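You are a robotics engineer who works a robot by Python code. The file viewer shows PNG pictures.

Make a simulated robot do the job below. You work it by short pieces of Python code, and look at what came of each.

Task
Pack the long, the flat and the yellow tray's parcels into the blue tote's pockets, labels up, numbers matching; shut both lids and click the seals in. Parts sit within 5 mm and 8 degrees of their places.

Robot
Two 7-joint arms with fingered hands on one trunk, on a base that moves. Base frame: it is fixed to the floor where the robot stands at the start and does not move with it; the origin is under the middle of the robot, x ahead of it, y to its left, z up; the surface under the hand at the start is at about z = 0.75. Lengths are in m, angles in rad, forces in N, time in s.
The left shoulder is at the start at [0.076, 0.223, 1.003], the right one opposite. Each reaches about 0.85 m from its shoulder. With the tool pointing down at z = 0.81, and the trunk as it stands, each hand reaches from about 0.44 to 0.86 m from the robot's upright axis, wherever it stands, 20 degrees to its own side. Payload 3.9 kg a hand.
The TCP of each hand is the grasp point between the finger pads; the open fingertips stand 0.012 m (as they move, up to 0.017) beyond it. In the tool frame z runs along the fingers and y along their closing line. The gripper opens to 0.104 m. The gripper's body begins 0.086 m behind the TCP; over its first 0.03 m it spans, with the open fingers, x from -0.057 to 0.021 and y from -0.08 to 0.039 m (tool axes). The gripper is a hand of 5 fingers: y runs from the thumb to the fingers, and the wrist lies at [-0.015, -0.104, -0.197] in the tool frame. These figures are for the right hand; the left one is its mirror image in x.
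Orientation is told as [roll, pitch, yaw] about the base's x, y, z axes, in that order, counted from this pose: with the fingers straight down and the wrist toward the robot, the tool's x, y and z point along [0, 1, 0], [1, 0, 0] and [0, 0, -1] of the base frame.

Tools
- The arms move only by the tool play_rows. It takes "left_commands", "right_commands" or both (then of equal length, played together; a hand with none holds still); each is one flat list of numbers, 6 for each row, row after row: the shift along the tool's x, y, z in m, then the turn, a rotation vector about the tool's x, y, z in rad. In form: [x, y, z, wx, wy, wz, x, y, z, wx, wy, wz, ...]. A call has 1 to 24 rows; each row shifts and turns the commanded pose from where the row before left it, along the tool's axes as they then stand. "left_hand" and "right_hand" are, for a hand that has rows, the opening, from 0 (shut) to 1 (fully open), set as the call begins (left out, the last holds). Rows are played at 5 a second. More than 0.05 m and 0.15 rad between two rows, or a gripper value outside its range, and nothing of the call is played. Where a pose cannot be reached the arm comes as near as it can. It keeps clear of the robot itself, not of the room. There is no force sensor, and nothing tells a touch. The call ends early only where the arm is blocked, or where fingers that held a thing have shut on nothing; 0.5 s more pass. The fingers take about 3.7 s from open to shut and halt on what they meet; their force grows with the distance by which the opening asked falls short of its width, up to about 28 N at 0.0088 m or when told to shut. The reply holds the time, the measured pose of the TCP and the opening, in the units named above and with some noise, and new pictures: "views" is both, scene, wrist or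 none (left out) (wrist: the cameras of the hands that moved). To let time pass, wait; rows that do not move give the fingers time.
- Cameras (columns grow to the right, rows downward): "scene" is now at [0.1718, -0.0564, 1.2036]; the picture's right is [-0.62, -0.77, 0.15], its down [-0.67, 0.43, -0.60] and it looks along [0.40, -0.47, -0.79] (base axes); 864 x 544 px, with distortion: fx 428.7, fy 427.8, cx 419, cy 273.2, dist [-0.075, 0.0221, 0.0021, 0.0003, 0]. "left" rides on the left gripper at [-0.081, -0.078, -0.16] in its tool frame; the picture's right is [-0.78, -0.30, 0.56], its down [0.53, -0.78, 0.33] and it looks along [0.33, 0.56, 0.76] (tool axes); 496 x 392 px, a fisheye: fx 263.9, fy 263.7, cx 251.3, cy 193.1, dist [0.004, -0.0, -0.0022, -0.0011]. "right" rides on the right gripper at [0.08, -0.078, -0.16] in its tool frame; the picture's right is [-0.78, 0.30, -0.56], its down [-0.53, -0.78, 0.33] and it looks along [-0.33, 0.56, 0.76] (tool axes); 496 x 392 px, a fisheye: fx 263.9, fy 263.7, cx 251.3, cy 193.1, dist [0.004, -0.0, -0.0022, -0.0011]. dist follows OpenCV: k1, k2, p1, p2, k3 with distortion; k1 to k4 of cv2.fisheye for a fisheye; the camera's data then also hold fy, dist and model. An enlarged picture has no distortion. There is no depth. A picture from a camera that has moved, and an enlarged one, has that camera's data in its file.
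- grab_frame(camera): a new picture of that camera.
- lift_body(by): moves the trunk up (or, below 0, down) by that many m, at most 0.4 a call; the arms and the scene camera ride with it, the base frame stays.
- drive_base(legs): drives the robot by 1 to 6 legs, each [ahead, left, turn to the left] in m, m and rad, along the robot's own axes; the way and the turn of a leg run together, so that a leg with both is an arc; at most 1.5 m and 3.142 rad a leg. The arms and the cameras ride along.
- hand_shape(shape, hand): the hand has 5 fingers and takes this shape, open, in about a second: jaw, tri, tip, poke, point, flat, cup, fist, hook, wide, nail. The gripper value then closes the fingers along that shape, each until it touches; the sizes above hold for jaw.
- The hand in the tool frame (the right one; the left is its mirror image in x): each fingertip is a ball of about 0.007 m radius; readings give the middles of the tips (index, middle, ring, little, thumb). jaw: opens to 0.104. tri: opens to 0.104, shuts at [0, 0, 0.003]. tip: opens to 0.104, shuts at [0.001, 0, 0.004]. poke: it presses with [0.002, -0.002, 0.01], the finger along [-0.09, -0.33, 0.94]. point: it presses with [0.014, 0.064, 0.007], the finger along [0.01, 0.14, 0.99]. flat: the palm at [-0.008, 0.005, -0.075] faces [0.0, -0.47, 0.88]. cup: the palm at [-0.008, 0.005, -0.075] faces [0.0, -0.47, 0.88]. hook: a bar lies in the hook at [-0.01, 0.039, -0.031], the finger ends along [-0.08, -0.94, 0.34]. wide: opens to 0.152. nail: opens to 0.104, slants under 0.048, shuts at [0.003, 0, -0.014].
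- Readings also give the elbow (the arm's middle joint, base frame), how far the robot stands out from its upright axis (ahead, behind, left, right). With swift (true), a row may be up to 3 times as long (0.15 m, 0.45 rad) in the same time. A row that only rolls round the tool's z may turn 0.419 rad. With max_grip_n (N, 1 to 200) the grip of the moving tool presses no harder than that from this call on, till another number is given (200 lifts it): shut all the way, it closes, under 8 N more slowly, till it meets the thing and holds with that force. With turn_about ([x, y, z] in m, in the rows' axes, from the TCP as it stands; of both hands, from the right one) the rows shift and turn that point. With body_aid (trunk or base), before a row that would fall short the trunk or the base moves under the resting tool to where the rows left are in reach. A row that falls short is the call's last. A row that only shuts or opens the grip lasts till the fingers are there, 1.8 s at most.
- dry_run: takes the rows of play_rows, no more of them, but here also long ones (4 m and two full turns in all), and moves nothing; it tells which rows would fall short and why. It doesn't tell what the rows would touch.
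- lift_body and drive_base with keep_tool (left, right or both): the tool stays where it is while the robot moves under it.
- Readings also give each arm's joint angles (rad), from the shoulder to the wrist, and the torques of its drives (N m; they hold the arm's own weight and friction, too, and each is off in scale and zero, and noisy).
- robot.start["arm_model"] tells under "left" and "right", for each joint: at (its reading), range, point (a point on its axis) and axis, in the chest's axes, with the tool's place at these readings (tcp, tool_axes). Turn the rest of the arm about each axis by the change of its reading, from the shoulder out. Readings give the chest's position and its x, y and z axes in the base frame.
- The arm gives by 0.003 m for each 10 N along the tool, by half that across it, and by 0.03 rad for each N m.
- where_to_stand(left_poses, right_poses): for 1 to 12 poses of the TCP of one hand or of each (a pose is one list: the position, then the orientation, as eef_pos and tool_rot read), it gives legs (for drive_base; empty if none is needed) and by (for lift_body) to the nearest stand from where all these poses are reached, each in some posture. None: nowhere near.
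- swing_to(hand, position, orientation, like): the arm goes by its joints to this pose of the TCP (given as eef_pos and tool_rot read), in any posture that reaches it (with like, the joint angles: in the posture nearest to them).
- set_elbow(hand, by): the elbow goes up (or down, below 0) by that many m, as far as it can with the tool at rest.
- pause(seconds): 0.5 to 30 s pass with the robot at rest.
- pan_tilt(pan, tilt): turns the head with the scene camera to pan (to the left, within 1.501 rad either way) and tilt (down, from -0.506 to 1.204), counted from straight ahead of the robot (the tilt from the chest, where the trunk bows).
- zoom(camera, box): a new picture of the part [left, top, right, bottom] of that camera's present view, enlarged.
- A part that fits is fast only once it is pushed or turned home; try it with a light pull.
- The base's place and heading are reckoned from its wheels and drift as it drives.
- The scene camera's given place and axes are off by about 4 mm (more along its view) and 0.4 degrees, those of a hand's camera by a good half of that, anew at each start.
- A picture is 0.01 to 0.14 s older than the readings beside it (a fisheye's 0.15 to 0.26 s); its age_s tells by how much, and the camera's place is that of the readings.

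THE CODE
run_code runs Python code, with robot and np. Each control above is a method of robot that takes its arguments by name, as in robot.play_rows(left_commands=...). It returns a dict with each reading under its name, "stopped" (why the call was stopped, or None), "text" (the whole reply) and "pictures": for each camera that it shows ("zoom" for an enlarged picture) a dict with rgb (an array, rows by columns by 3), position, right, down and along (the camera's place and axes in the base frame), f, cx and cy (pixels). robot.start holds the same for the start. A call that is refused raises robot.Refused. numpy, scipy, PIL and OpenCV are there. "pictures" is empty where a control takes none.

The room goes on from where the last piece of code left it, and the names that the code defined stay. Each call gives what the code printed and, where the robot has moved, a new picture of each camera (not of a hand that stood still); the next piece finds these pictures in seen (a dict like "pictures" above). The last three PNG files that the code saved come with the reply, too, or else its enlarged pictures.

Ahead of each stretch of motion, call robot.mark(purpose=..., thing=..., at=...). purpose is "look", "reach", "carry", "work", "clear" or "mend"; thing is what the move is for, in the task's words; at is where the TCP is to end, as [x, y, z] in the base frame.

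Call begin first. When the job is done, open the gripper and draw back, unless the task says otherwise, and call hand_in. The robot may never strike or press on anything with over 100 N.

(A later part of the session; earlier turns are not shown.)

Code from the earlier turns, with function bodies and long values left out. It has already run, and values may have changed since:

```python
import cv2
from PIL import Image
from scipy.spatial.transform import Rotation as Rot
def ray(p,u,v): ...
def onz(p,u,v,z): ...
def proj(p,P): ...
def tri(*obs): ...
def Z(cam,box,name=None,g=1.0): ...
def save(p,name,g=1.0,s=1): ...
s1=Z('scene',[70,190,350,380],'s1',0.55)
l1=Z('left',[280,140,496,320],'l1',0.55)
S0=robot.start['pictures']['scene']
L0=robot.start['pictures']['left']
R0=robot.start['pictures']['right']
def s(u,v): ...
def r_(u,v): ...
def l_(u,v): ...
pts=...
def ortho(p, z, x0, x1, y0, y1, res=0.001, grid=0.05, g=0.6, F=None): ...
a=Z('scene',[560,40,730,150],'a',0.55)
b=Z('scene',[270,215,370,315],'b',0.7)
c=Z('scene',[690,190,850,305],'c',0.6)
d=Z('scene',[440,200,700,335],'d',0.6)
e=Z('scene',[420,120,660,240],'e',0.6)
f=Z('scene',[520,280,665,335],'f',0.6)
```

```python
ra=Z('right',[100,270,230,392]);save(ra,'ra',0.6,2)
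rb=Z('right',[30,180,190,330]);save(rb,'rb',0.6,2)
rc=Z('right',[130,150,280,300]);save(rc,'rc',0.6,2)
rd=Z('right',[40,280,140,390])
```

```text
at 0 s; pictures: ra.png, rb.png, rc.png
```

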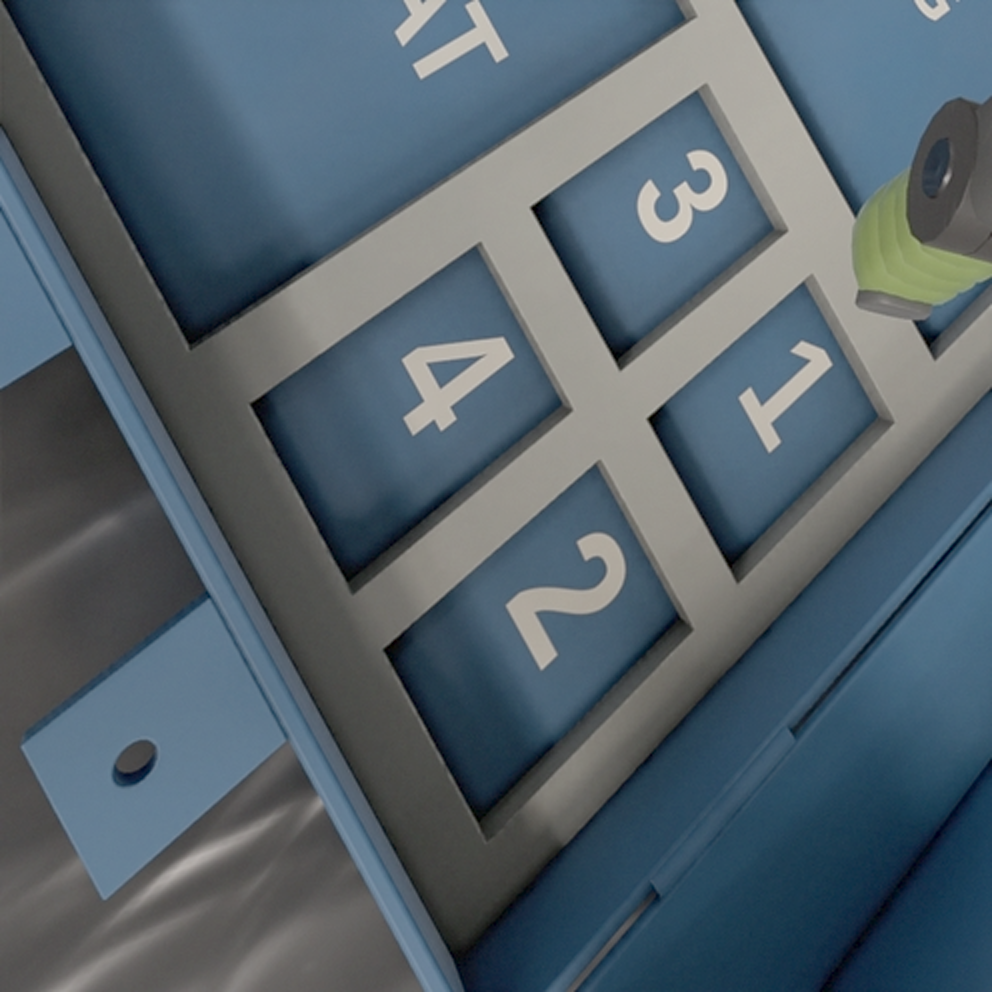

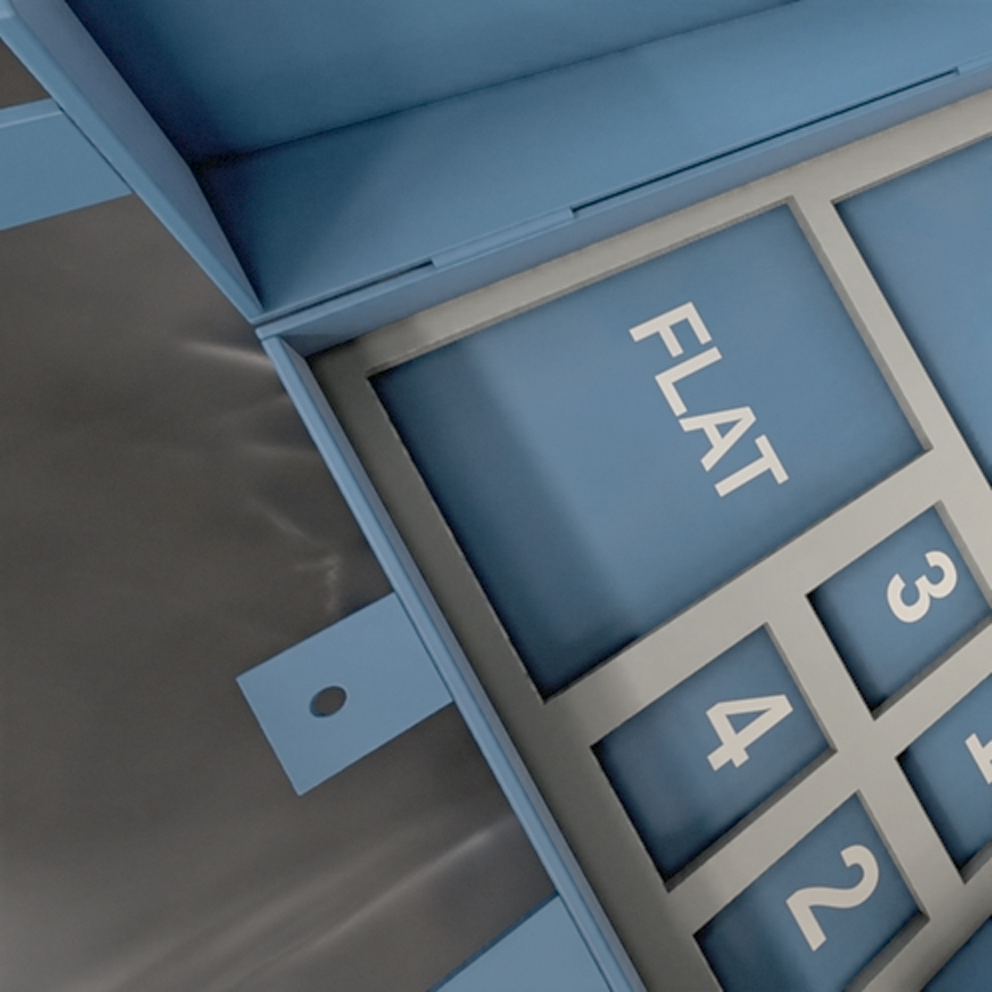

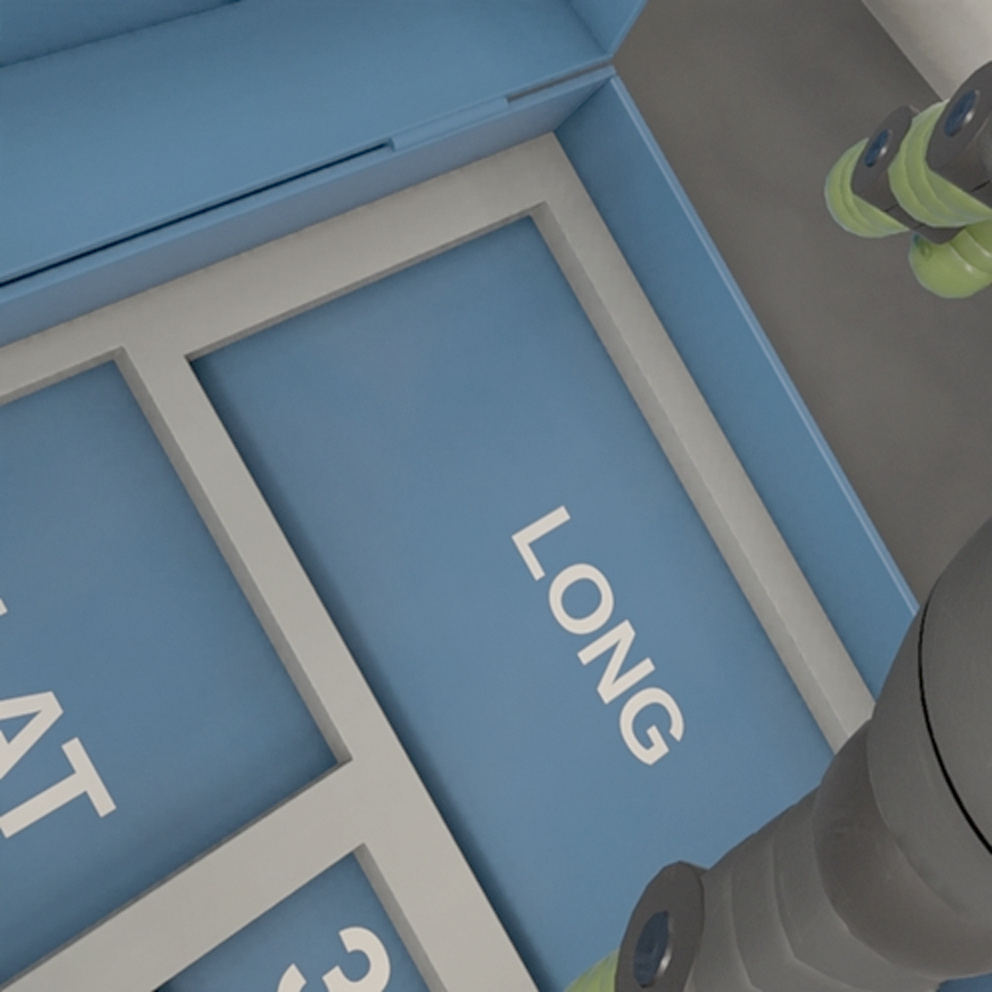

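```python
from scipy.optimize import least_squares
zd,ze,zf_,zb,zc,za=d,e,f,b,c,a
PAR=dict(tx=0.365,ty=-0.525,tyaw=-0.575,zf=0.772,zr=0.812,zt=0.81,ztab=0.75,
 uL0=0.01,uL1=0.14,vL0=-0.125,vL1=0.125,uF0=-0.14,uF1=0.0,vF0=0.0,vF1=0.125,
 ua0=-0.14,ua1=-0.08,ub0=-0.06,ub1=0.0,vc0=-0.125,vc1=-0.075,vd0=-0.06,vd1=-0.01,ui=0.16,vi=0.145,uh=-0.18,vhL=0.05,vhR=-0.05,ut=-0.2,wt=0.018)
PRI={}
for cam,st,sr in(('scene',[.0025,.0025,.005],.004),('left',[.0015,.0015,.003],.0025),('right',[.0015,.0015,.003],.0025)):
    for i in range(3):
        PAR[f'{cam}_t{i}']=0;PRI[f'{cam}_t{i}']=(0,st[i]);PAR[f'{cam}_r{i}']=0;PRI[f'{cam}_r{i}']=(0,sr)
PRI['ztab']=(0.75,0.004)
TP={}
for n,(u0,u1,v0,v1) in dict(long=('uL0','uL1','vL0','vL1'),flat=('uF0','uF1','vF0','vF1'),p3=('ub0','ub1','vd0','vd1'),p1=('ub0','ub1','vc0','vc1'),p4=('ua0','ua1','vd0','vd1'),p2=('ua0','ua1','vc0','vc1'),inner=('-ui','ui','-vi','vi')).items():
    TP[n+'FR']=f'({u0},{v0},zf)';TP[n+'FL']=f'({u0},{v1},zf)';TP[n+'BR']=f'({u1},{v0},zf)';TP[n+'BL']=f'({u1},{v1},zf)'
TP.update(holeL='(uh,vhL,zt)',holeR='(uh,vhR,zt)',tabLFL='(ut,vhL+wt,zt)',tabLFR='(ut,vhL-wt,zt)',tabRFL='(ut,vhR+wt,zt)',tabRFR='(ut,vhR-wt,zt)',
 rimBL='(ui,vi,zr)',rimBR='(ui,-vi,zr)',rimFL='(-ui,vi,zr)',rimFR='(-ui,-vi,zr)')
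TP={k:compile(v,'x','eval') for k,v in TP.items()}
def Rz(a): return np.array([[np.cos(a),-np.sin(a),0],[np.sin(a),np.cos(a),0],[0,0,1]])
def Ry(a): return Rot.from_rotvec([0,a,0]).as_matrix()
def Rx(a): return Rot.from_rotvec([a,0,0]).as_matrix()
def wpt(n,P):
    if n in TP: return Rz(P['tyaw'])@np.array(eval(TP[n],{},P))+[P['tx'],P['ty'],0]
    return np.array([P[n+'_x'],P[n+'_y'],P[n+'_z'] if n+'_z' in P else P['ztab']])
EP=0   # epoch: odometry frame -> world (frame of epoch 0)
def epT(ep,P):
    if ep==0: return np.eye(3),np.zeros(3)
    return Rz(P[f'e{ep}_a']),np.array([P[f'e{ep}_x'],P[f'e{ep}_y'],0])
def campose(p,cam,ep,shot,P):
    R=np.array([p['right'],p['down'],p['along']]).T
    U,_,V=np.linalg.svd(R);R=U@V
    t=np.array([P[f'{cam}_t{i}']+P.get(f'{shot}_t{i}',0) for i in range(3)]);w=np.array([P[f'{cam}_r{i}']+P.get(f'{shot}_r{i}',0) for i in range(3)])
    o=np.array(p['position'])+R@t;R=R@cv2.Rodrigues(w.astype(float))[0]
    Re,te=epT(ep,P)
    return Re@o+te,Re@R
OBS=[]
def add(p,cam,shot,pts,sc=1,sig=1.2,ep=None,ontable=()):
    ep=EP if ep is None else ep
    shot=cam+str(shot)
    if shot+'_t0' not in PAR:
        for i in range(3):
            PAR[f'{shot}_t{i}']=0;PRI[f'{shot}_t{i}']=(0,0.0005);PAR[f'{shot}_r{i}']=0;PRI[f'{shot}_r{i}']=(0,0.0012)
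    L=[]
    R=np.array([p['right'],p['down'],p['along']])
    for n,(u,v) in pts.items():
        u=(u+.5)/sc-.5;v=(v+.5)/sc-.5
        o,dd=ray(p,u,v);dc=np.linalg.solve(R.T,dd);dc/=np.linalg.norm(dc)
        if n not in TP and n+'_x' not in PAR:
            X=onz(p,u,v,0.75 if n in ontable else 0.79);PAR[n+'_x'],PAR[n+'_y']=X[:2]
            if n not in ontable: PAR[n+'_z']=X[2];PRI[n+'_z']=(X[2],0.3)
        L.append((n,dc))
    OBS.append((dict((k,v) for k,v in p.items() if k!='rgb'),cam,ep,shot,L,max(sig/p['f'],0.0005)))
def resid(P,det=False):
    r=[];D=[]
    for p,cam,ep,shot,L,sg in OBS:
        o,R=campose(p,cam,ep,shot,P)
        for n,dc in L:
            x=R.T@(wpt(n,P)-o);dist=np.linalg.norm(x);e_=x/dist-dc
            r+=list(e_/sg);D.append((shot,n,np.linalg.norm(e_)*dist*1000,np.linalg.norm(e_)/sg))
    for k,(m,sg) in PRI.items(): r.append((P[k]-m)/sg)
    return D if det else np.array(r)
def solve(show=2.5):
    global SD
    ks=list(PAR)
    res=least_squares(lambda x:resid(dict(zip(ks,x))),np.array([PAR[k] for k in ks],float),loss='soft_l1',f_scale=2,x_scale=0.001,max_nfev=25)
    PAR.update(zip(ks,res.x));SD=dict(zip(ks,np.sqrt(np.abs(np.diag(np.linalg.pinv(res.jac.T@res.jac))))))
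    D=resid(PAR,True);print('rms mm',np.sqrt(np.mean([x[2]**2 for x in D])).round(2),[(a,b,round(c,1)) for a,b,c,d_ in D if d_>show])
    for cam in('scene','left','right'): print(cam,np.array([PAR[f'{cam}_{k}{i}'] for k in 'tr' for i in range(3)])*1000)
def cor(p,cam,shot='',ep=None):
    o,R=campose(p,cam,EP if ep is None else ep,cam+str(shot),PAR) if shot!='' else campose(p,cam,EP if ep is None else ep,'none',PAR)
    q=dict(p);q.update(position=o,right=R[:,0],down=R[:,1],along=R[:,2]);return q
add(zd,'scene',0,dict(flatBR=(289,118),p3BL=(335,130),p3BR=(445,133),p3FR=(491,234),p3FL=(375,234),p1BL=(477,133),p1BR=(582,136),p1FR=(637,235),p1FL=(525,234),p4BL=(386,261),p4BR=(504,261),p2BL=(537,260),p2BR=(651,260),longFR=(555,103),rimFR=(826,350),rimFL=(84,361)))
add(ze,'scene',0,dict(longBL=(68,197),longBR=(576,221),longFR=(674,402),innerBR=(603,201),flatBR=(385,418),p3BL=(433,432),p1BR=(702,436),rimBR=(640,129),rimBL=(34,95)))
add(zf_,'scene',0,dict(holeL=(206,292),holeR=(655,281),tabLFL=(139,351),tabLFR=(309,346),tabRFL=(601,338),tabRFR=(758,334),p4BL=(229,14),p4BR=(441,14),p2BL=(499,14),p2BR=(701,13)))
add(ra,'right',0,dict(flatBR=(695,16),flatFR=(191,349),p3BL=(706,84),p3BR=(788,230),p3FR=(620,370),p3FL=(531,207),p1BL=(811,274),p1BR=(893,422),p1FR=(737,583),p1FL=(648,418),p4BL=(480,241),p4BR=(571,409),p4FR=(353,594),p4FL=(250,404),p2BL=(599,460),p2BR=(692,629),p2FR=(486,841),p2FL=(384,650),longFR=(934,359),holeR=(134,763),tabRFL=(22,746),tabRFR=(105,899)),2,0.8)
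add(rb,'right',0,dict(flatBL=(794,196),flatBR=(932,448),flatFL=(366,377),flatFR=(545,704),longFL=(832,201),holeL=(328,701),tabLFL=(237,680),tabLFR=(300,795),rimFL=(275,335)),2,0.8)
add(rc,'right',0,dict(longBL=(544,202),longFL=(185,357),flatBL=(122,346),flatBR=(353,760),innerBL=(553,132),p3BL=(363,844),rimBL=(611,80)),2,0.8)
ot=('spot1','spot2','tcorner')
add(S0,'scene',0,dict(spot1=(486,313),spot2=(167,452),tcorner=(114,260),flatlabel=(325,320),A3=(242,643)),2,1,ontable=ot)
add(R0,'right',0,dict(spot1=(433,203),spot2=(202,85),tcorner=(392,3),flatlabel=(339,98)),3,0.7,ontable=ot)
add(L0,'left',0,dict(spot1=(1146,330),spot2=(879,554),tcorner=(790,333),flatlabel=(996,393),A3=(995,840)),3,0.7,ontable=ot)
add(zb,'scene',0,dict(seal1=(367,88),seal2=(428,321)),1,2)
solve()
print({k:round(v,4) for k,v in PAR.items() if not k.startswith(('scene','left','right'))})
la=Z('left',[425,175,490,265]);save(la,'la',0.7,2)
lb=Z('left',[295,205,415,310]);save(lb,'lb',0.5,2)
lc=Z('left',[280,85,400,195]);save(lc,'lc',0.5,2)
ld=Z('left',[370,165,435,230])
sflat=Z('scene',[85,115,255,225])
```

```text
rms mm 0.48 []
scene [ 1.4176  0.6234  7.2478  2.2428 -3.4094  6.3642]
left [-0.3102  0.4421  1.3172 -0.7834 -0.3777  0.1258]
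right [ 0.514  -0.4471 -1.3145 -0.0754  1.0079  0.153 ]
{'tx': np.float64(0.371), 'ty': np.float64(-0.5347), 'tyaw': np.float64(-0.5715), 'zf': np.float64(0.7676), 'zr': np.float64(0.8096), 'zt': np.float64(0.81), 'ztab': np.float64(0.7501), 'uL0': np.float64(0.0164), 'uL1': np.float64(0.1432), 'vL0': np.float64(-0.131), 'vL1': np.float64(0.1305), 'uF0': np.float64(-0.1484), 'uF1': np.float64(0.0028), 'vF0': np.float64(0.0119), 'vF1': np.float64(0.1392), 'ua0': np.float64(-0.1435), 'ua1': np.float64(-0.0819), 'ub0': np.float64(-0.0667), 'ub1': np.float64(-0.0051), 'vc0': np.float64(-0.1364), 'vc1': np.float64(-0.0806), 'vd0': np.float64(-0.0643), 'vd1': np.float64(-0.0084), 'ui': np.float64(0.1603), 'vi': np.float64(0.1514), 'uh': np.float64(-0.1858), 'vhL': np.float64(0.0498), 'vhR': np.float64(-0.0501), 'ut': np.float64(-0.1987), 'wt': np.float64(0.0179), 'spot1_x': np.float64(0.7359), 'spot1_y': np.float64(-0.2419), 'spot2_x': np.float64(0.7077), 'spot2_y': np.float64(-0.0051), 'tcorner_x': np.float64(0.9421), 'tcorner_y': np.float64(-0.0257), 'flatlabel_x': np.float64(0.7347), 'flatlabel_y': np.float64(-0.1298), 'flatlabel_z': np.float64(0.7892), 'A3_x': np.float64(0.4946), 'A3_y': np.float64(-0.0074), 'A3_z': np.float64(0.8013), 'seal1_x': np.float64(0.5109), 'seal1_y': np.float64(-0.2299), 'seal1_z': np.float64(0.79), 'seal2_x': np.float64(0.4454), 'seal2_y': np.float64(-0.2063), 'seal2_z': np.float64(0.79)}
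at 0 s; pictures: la.png, lb.png, lc.png
```

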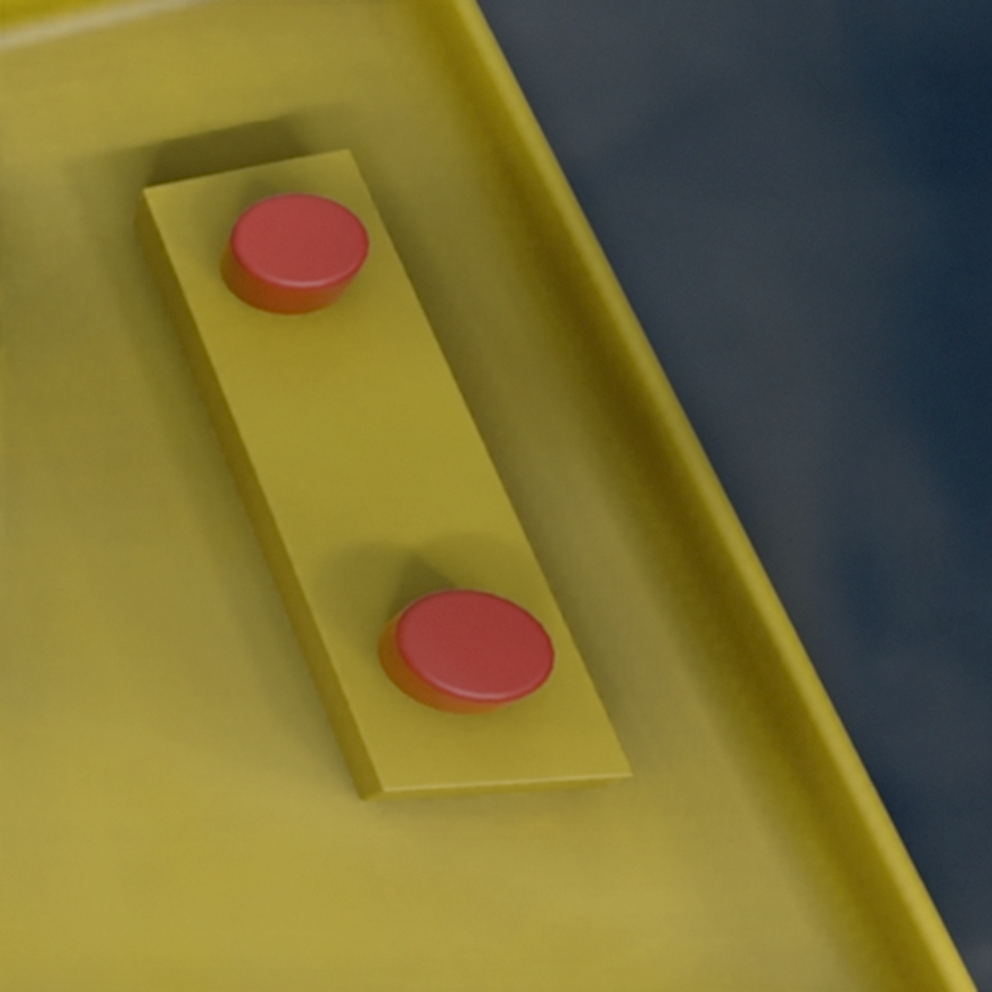

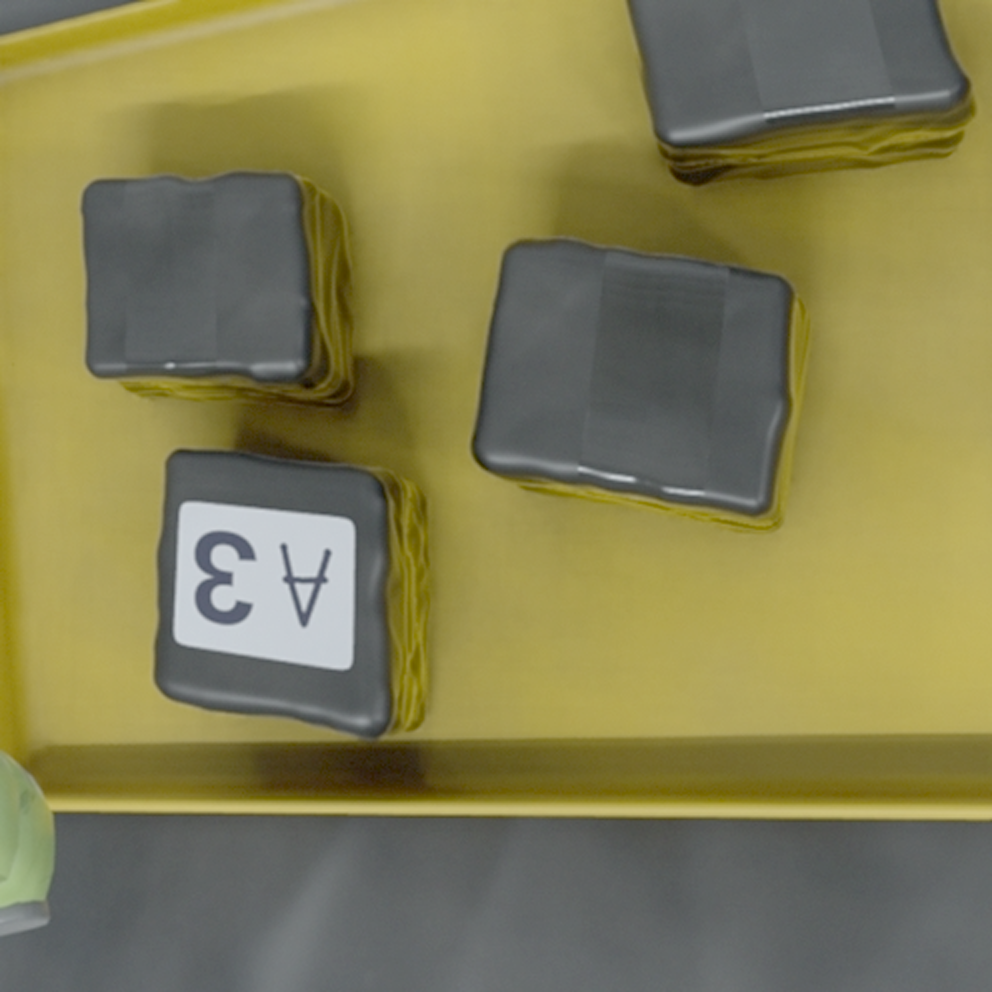

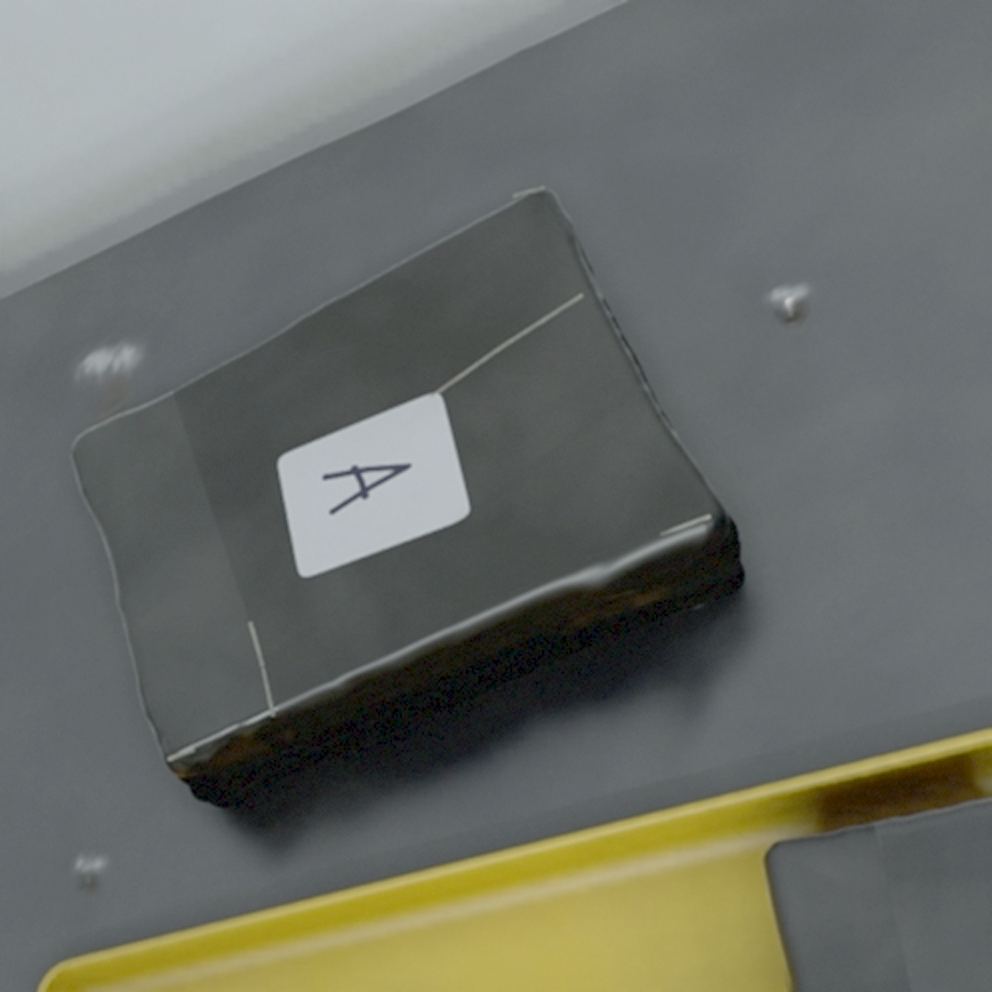

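```python
add(zb,'scene',0,dict(hBL=(293,83),hBR=(415,67),hFL=(382,447),hFR=(516,421)),1,1.5)
add(la,'left',0,dict(hBL=(144,189),hBR=(349,151),hFL=(384,791),hFR=(632,775),seal1=(300,241),seal2=(475,646)),2,1)
add(s1,'scene',0,dict(A3a=(133,340),A3b=(257,335),A3c=(237,411),A3d=(106,419),A3tip=(208,394)),1,1.2)
add(lb,'left',0,dict(A3a=(179,499),A3b=(356,518),A3c=(353,672),A3d=(174,644),A3tip=(304,628)),2,1)
solve()
print({k:round(float(v),4) for k,v in PAR.items() if not k.startswith(('scene','left','right'))})
zA=PAR['A3a_z']
Image.fromarray(np.hstack([ortho(cor(s1,'scene',0),zA,0.44,0.64,-0.2,0.05,0.00033,0.02,0.5),ortho(cor(l1,'left',0),zA,0.44,0.64,-0.2,0.05,0.00033,0.02,0.5)])).save('o.png')
Image.fromarray(np.hstack([ortho(cor(sflat,'scene',0),0.789,0.64,0.84,-0.24,-0.02,0.00033,0.02,0.5),ortho(cor(lc,'left',0),0.789,0.64,0.84,-0.24,-0.02,0.00033,0.02,0.5)])).save('o2.png')
zac=cor(za,'scene',0)
B=onz(zac,77,322,0.75);print('long bottom back-left',B, onz(zac,228,462,0.75))
for z in (0.83,0.84,0.85,0.86): print(z,[onz(zac,*uv,z)[:2] for uv in[(152,98),(328,253),(772,213),(585,82)]])
```

```text
rms mm 0.46 []
scene [ 1.4182  0.6502  8.7953  2.5976 -3.2745  6.4451]
left [-0.5448  0.3194 -0.0475 -1.3565 -0.1604  0.2377]
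right [ 0.3072 -0.3546 -0.3119 -0.0483  0.9581  0.3658]
{'tx': 0.3713, 'ty': -0.5346, 'tyaw': -0.5717, 'zf': 0.7674, 'zr': 0.8093, 'zt': 0.8097, 'ztab': 0.7499, 'uL0': 0.0163, 'uL1': 0.143, 'vL0': -0.1308, 'vL1': 0.1302, 'uF0': -0.1481, 'uF1': 0.0028, 'vF0': 0.0119, 'vF1': 0.139, 'ua0': -0.1433, 'ua1': -0.0818, 'ub0': -0.0666, 'ub1': -0.0051, 'vc0': -0.1362, 'vc1': -0.0804, 'vd0': -0.0642, 'vd1': -0.0084, 'ui': 0.16, 'vi': 0.1511, 'uh': -0.1855, 'vhL': 0.0497, 'vhR': -0.05, 'ut': -0.1983, 'wt': 0.0178, 'spot1_x': 0.7358, 'spot1_y': -0.2425, 'spot2_x': 0.7076, 'spot2_y': -0.0056, 'tcorner_x': 0.942, 'tcorner_y': -0.0262, 'flatlabel_x': 0.7348, 'flatlabel_y': -0.1303, 'flatlabel_z': 0.7887, 'A3_x': 0.4936, 'A3_y': -0.0081, 'A3_z': 0.8024, 'seal1_x': 0.5093, 'seal1_y': -0.2296, 'seal1_z': 0.7916, 'seal2_x': 0.444, 'seal2_y': -0.206, 'seal2_z': 0.7919, 'hBL_x': 0.533, 'hBL_y': -0.2226, 'hBL_z': 0.7756, 'hBR_x': 0.5228, 'hBR_y': -0.2497, 'hBR_z': 0.7754, 'hFL_x': 0.4307, 'hFL_y': -0.1859, 'hFL_z': 0.7766, 'hFR_x': 0.421, 'hFR_y': -0.2131, 'hFR_z': 0.7763, 'A3a_x': 0.5172, 'A3a_y': 0.0006, 'A3a_z': 0.8023, 'A3b_x': 0.4969, 'A3b_y': -0.0339, 'A3b_z': 0.8018, 'A3c_x': 0.469, 'A3c_y': -0.018, 'A3c_z': 0.8029, 'A3d_x': 0.489, 'A3d_y': 0.0163, 'A3d_z': 0.803, 'A3tip_x': 0.4808, 'A3tip_y': -0.0127, 'A3tip_z': 0.803}
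long bottom back-left [ 0.5826 -0.9146  0.75  ] [ 0.472 -0.885  0.75 ]
0.83 [array([ 0.6196, -0.9642]), array([ 0.4919, -0.9205]), array([ 0.4075, -1.189 ]), array([ 0.5299, -1.2279])]
0.84 [array([ 0.6074, -0.9396]), array([ 0.4832, -0.8971]), array([ 0.4012, -1.1583]), array([ 0.5202, -1.196 ])]
0.85 [array([ 0.5953, -0.915 ]), array([ 0.4745, -0.8736]), array([ 0.3948, -1.1275]), array([ 0.5105, -1.1642])]
0.86 [array([ 0.5831, -0.8903]), array([ 0.4658, -0.8502]), array([ 0.3884, -1.0967]), array([ 0.5008, -1.1324])]
at 0 s; pictures: o.png, o2.png
```

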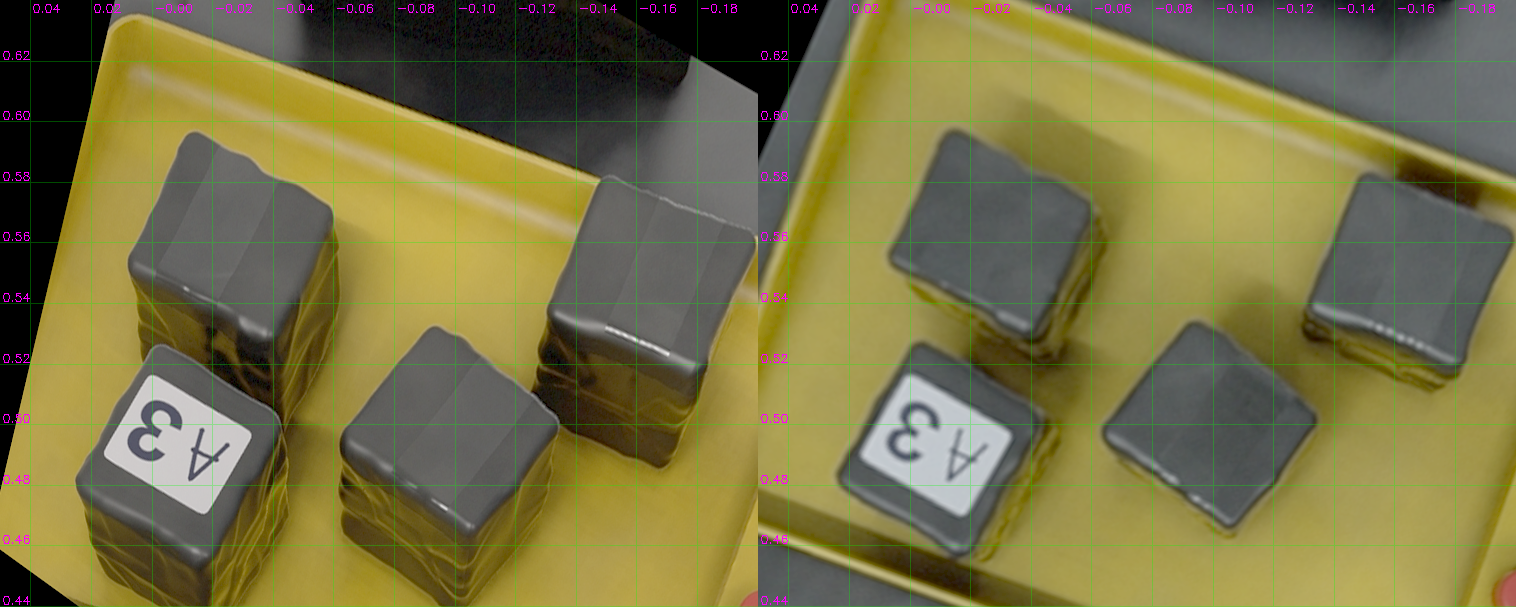

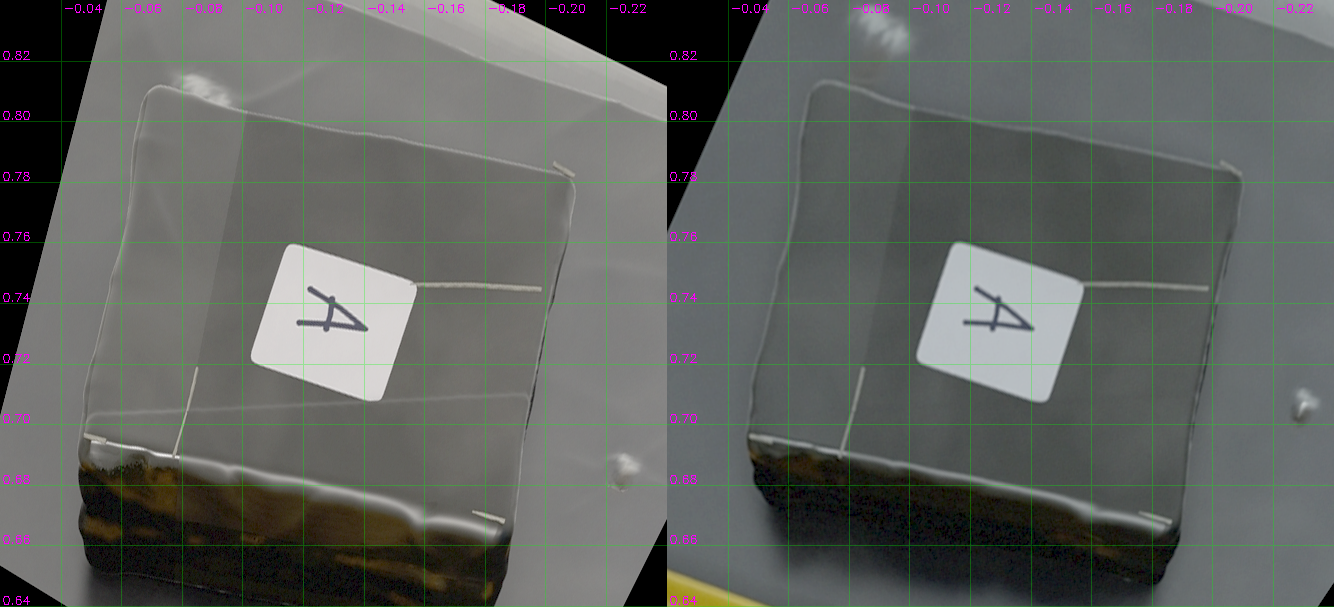

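```python
robot.mark(purpose='look',thing='long parcel',at=[0.365,-0.4956,1.0346])
ST=robot.pan_tilt(pan=-1.2,tilt=0.5)
S1=ST['pictures']['scene'];save(S1,'S1',0.6,2)
print(ST['text'])
```

```text
clock: 1.3
left_eef_pos: [0.503, -0.0274, 1.0344]
left_tool_rot: [0.002, 0.001, 0.001]
left_gripper_width: 0.1036
left_shape: jaw
left_fingertips: [[-0.0057, 0.0578, 0.0028], [0.0107, 0.0586, 0.004], [0.0278, 0.06, -0.0004], [0.0436, 0.0568, -0.0189], [0.0, -0.0592, 0.002]]
left_joint angles: [2.011, 0.138, -1.052, 1.641, 1.122, -2.011, 1.286]
left_joint torques: [16.4, -0.18, 6.72, -0.64, -0.73, 0.14, 0.07]
left_elbow: [0.3931, 0.2523, 1.0788]
right_eef_pos: [0.365, -0.4959, 1.0348]
right_tool_rot: [0.001, 0.003, -0.001]
right_gripper_width: 0.1036
right_shape: jaw
right_fingertips: [[0.0058, 0.0583, 0.0033], [-0.011, 0.0595, 0.0039], [-0.0274, 0.0597, 0.0], [-0.0423, 0.0568, -0.0191], [0.0002, -0.0585, 0.0023]]
right_joint angles: [0.691, 2.562, -0.567, 1.855, -0.49, 0.852, 2.765]
right_joint torques: [1.73, 10.0, 4.14, -5.25, 0.18, -0.67, -0.03]
right_elbow: [-0.0243, -0.4141, 1.2518]
trunk travel left (down, up): [-0.134, 0.257]
robot x, y, heading: [0.0005, -0.0007, -0.0]
stands out: [0.579, 0.437, 0.316, 0.56]
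chest position: [0.0385, -0.0017, 1.0123]
chest axes: [[0.9723, 0.0004, -0.2336], [0.0, 1.0, 0.0019], [0.2336, -0.0018, 0.9723]]
head pan, tilt: [-1.197, 0.501]
at 1 s; pictures: scene, S1.png
```

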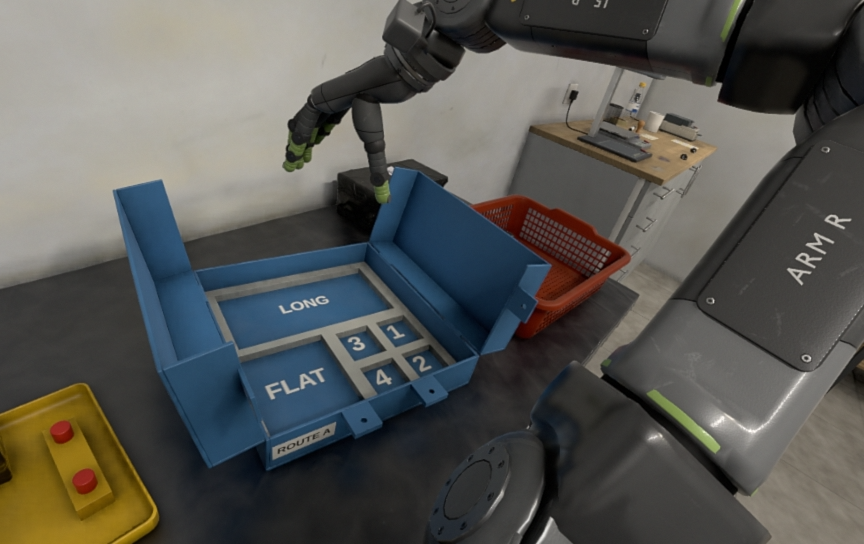

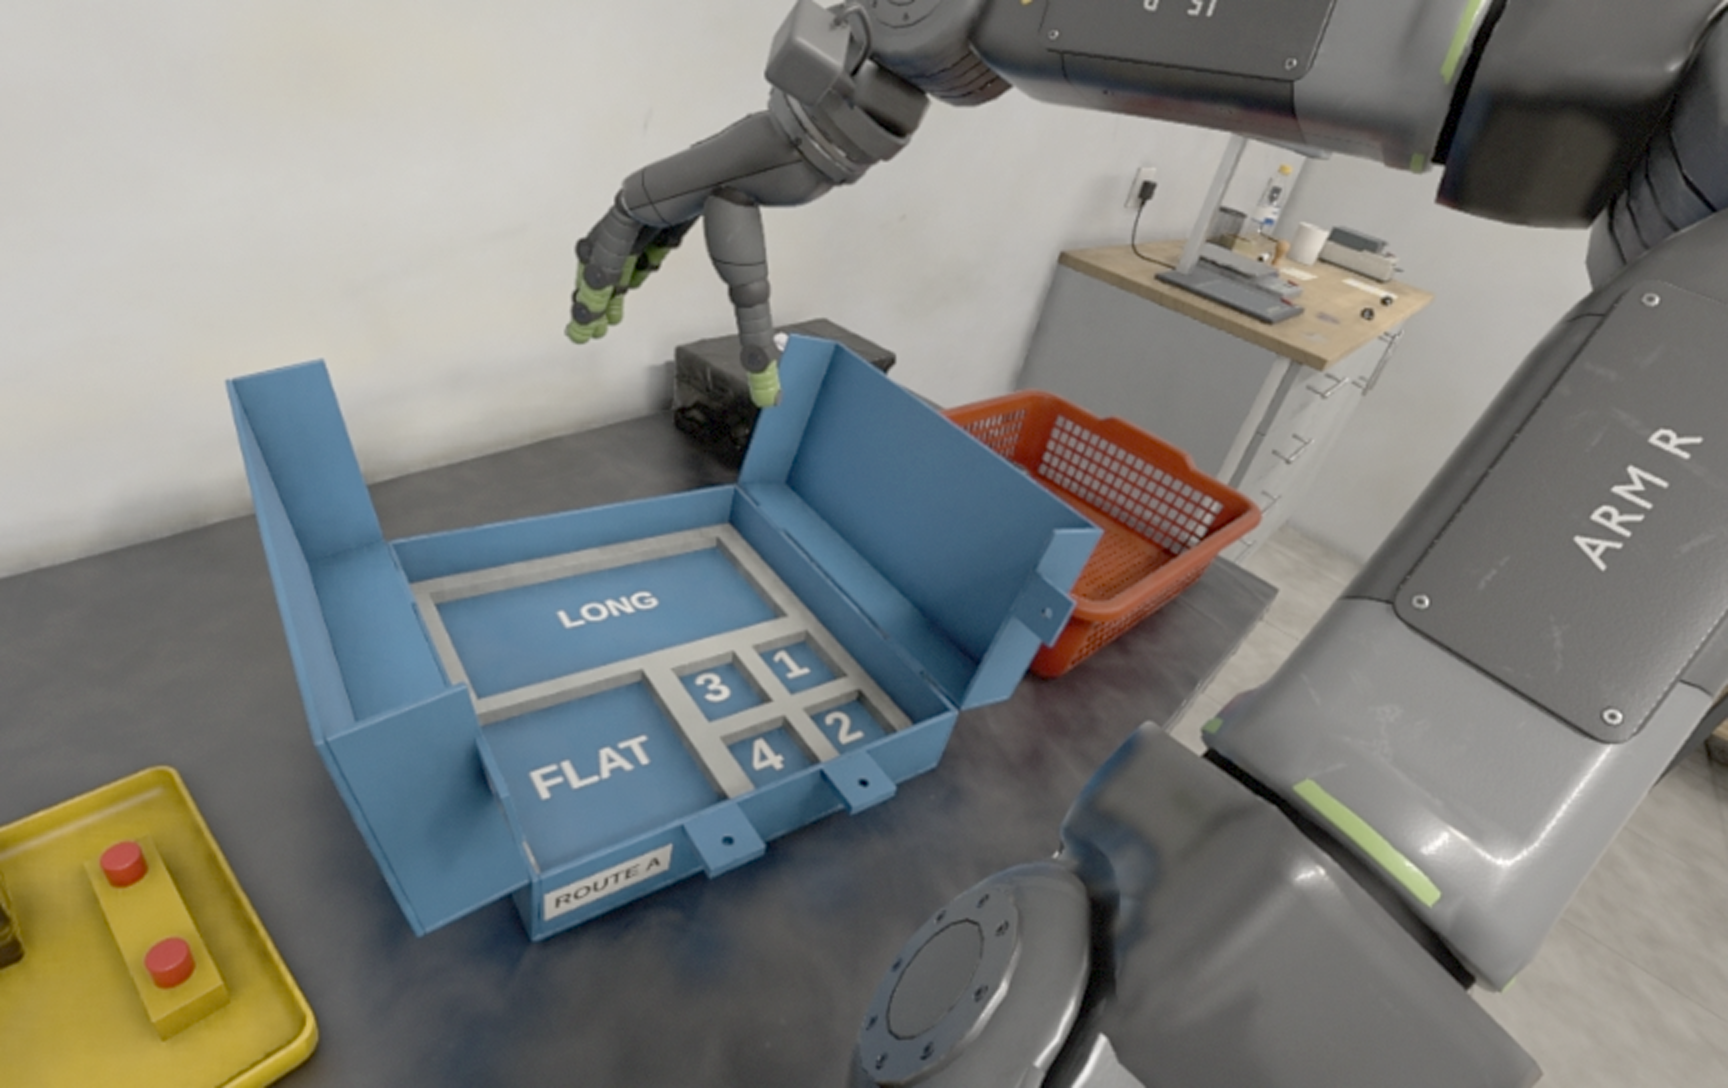

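```python
R_HOME=np.array([[0,1,0],[1,0,0],[0,0,-1]],float).T
def rpy2R(r): return Rot.from_euler('xyz',r).as_matrix()@R_HOME
def R2rpy(R): return Rot.from_matrix(R@R_HOME.T).as_euler('xyz')
def pose(h,st=None):
    st=st or ST
    return np.array(st[h+'_eef_pos']),rpy2R(st[h+'_tool_rot'])
hz=Z('scene',[260,0,520,215],'hz',0.55)
p,R=pose('right')
def profile(pic,p,R,x=0.003,res=0.0003):
    # vertical axis: -z tool, horizontal: y tool (left = +y)
    return ortho(pic,x,-0.03,0.2,-0.15,0.11,res,0.02,0.55,F=lambda P:np.stack([P[:,2],P[:,1],-P[:,0]],1)@R.T+p)
Image.fromarray(profile(cor(hz,'scene'),p,R)).save('o.png')
g=Z('scene',[290,250,490,445],'g',0.6)
```

```text
at 1 s; pictures: hz.png, o.png, g.png
```

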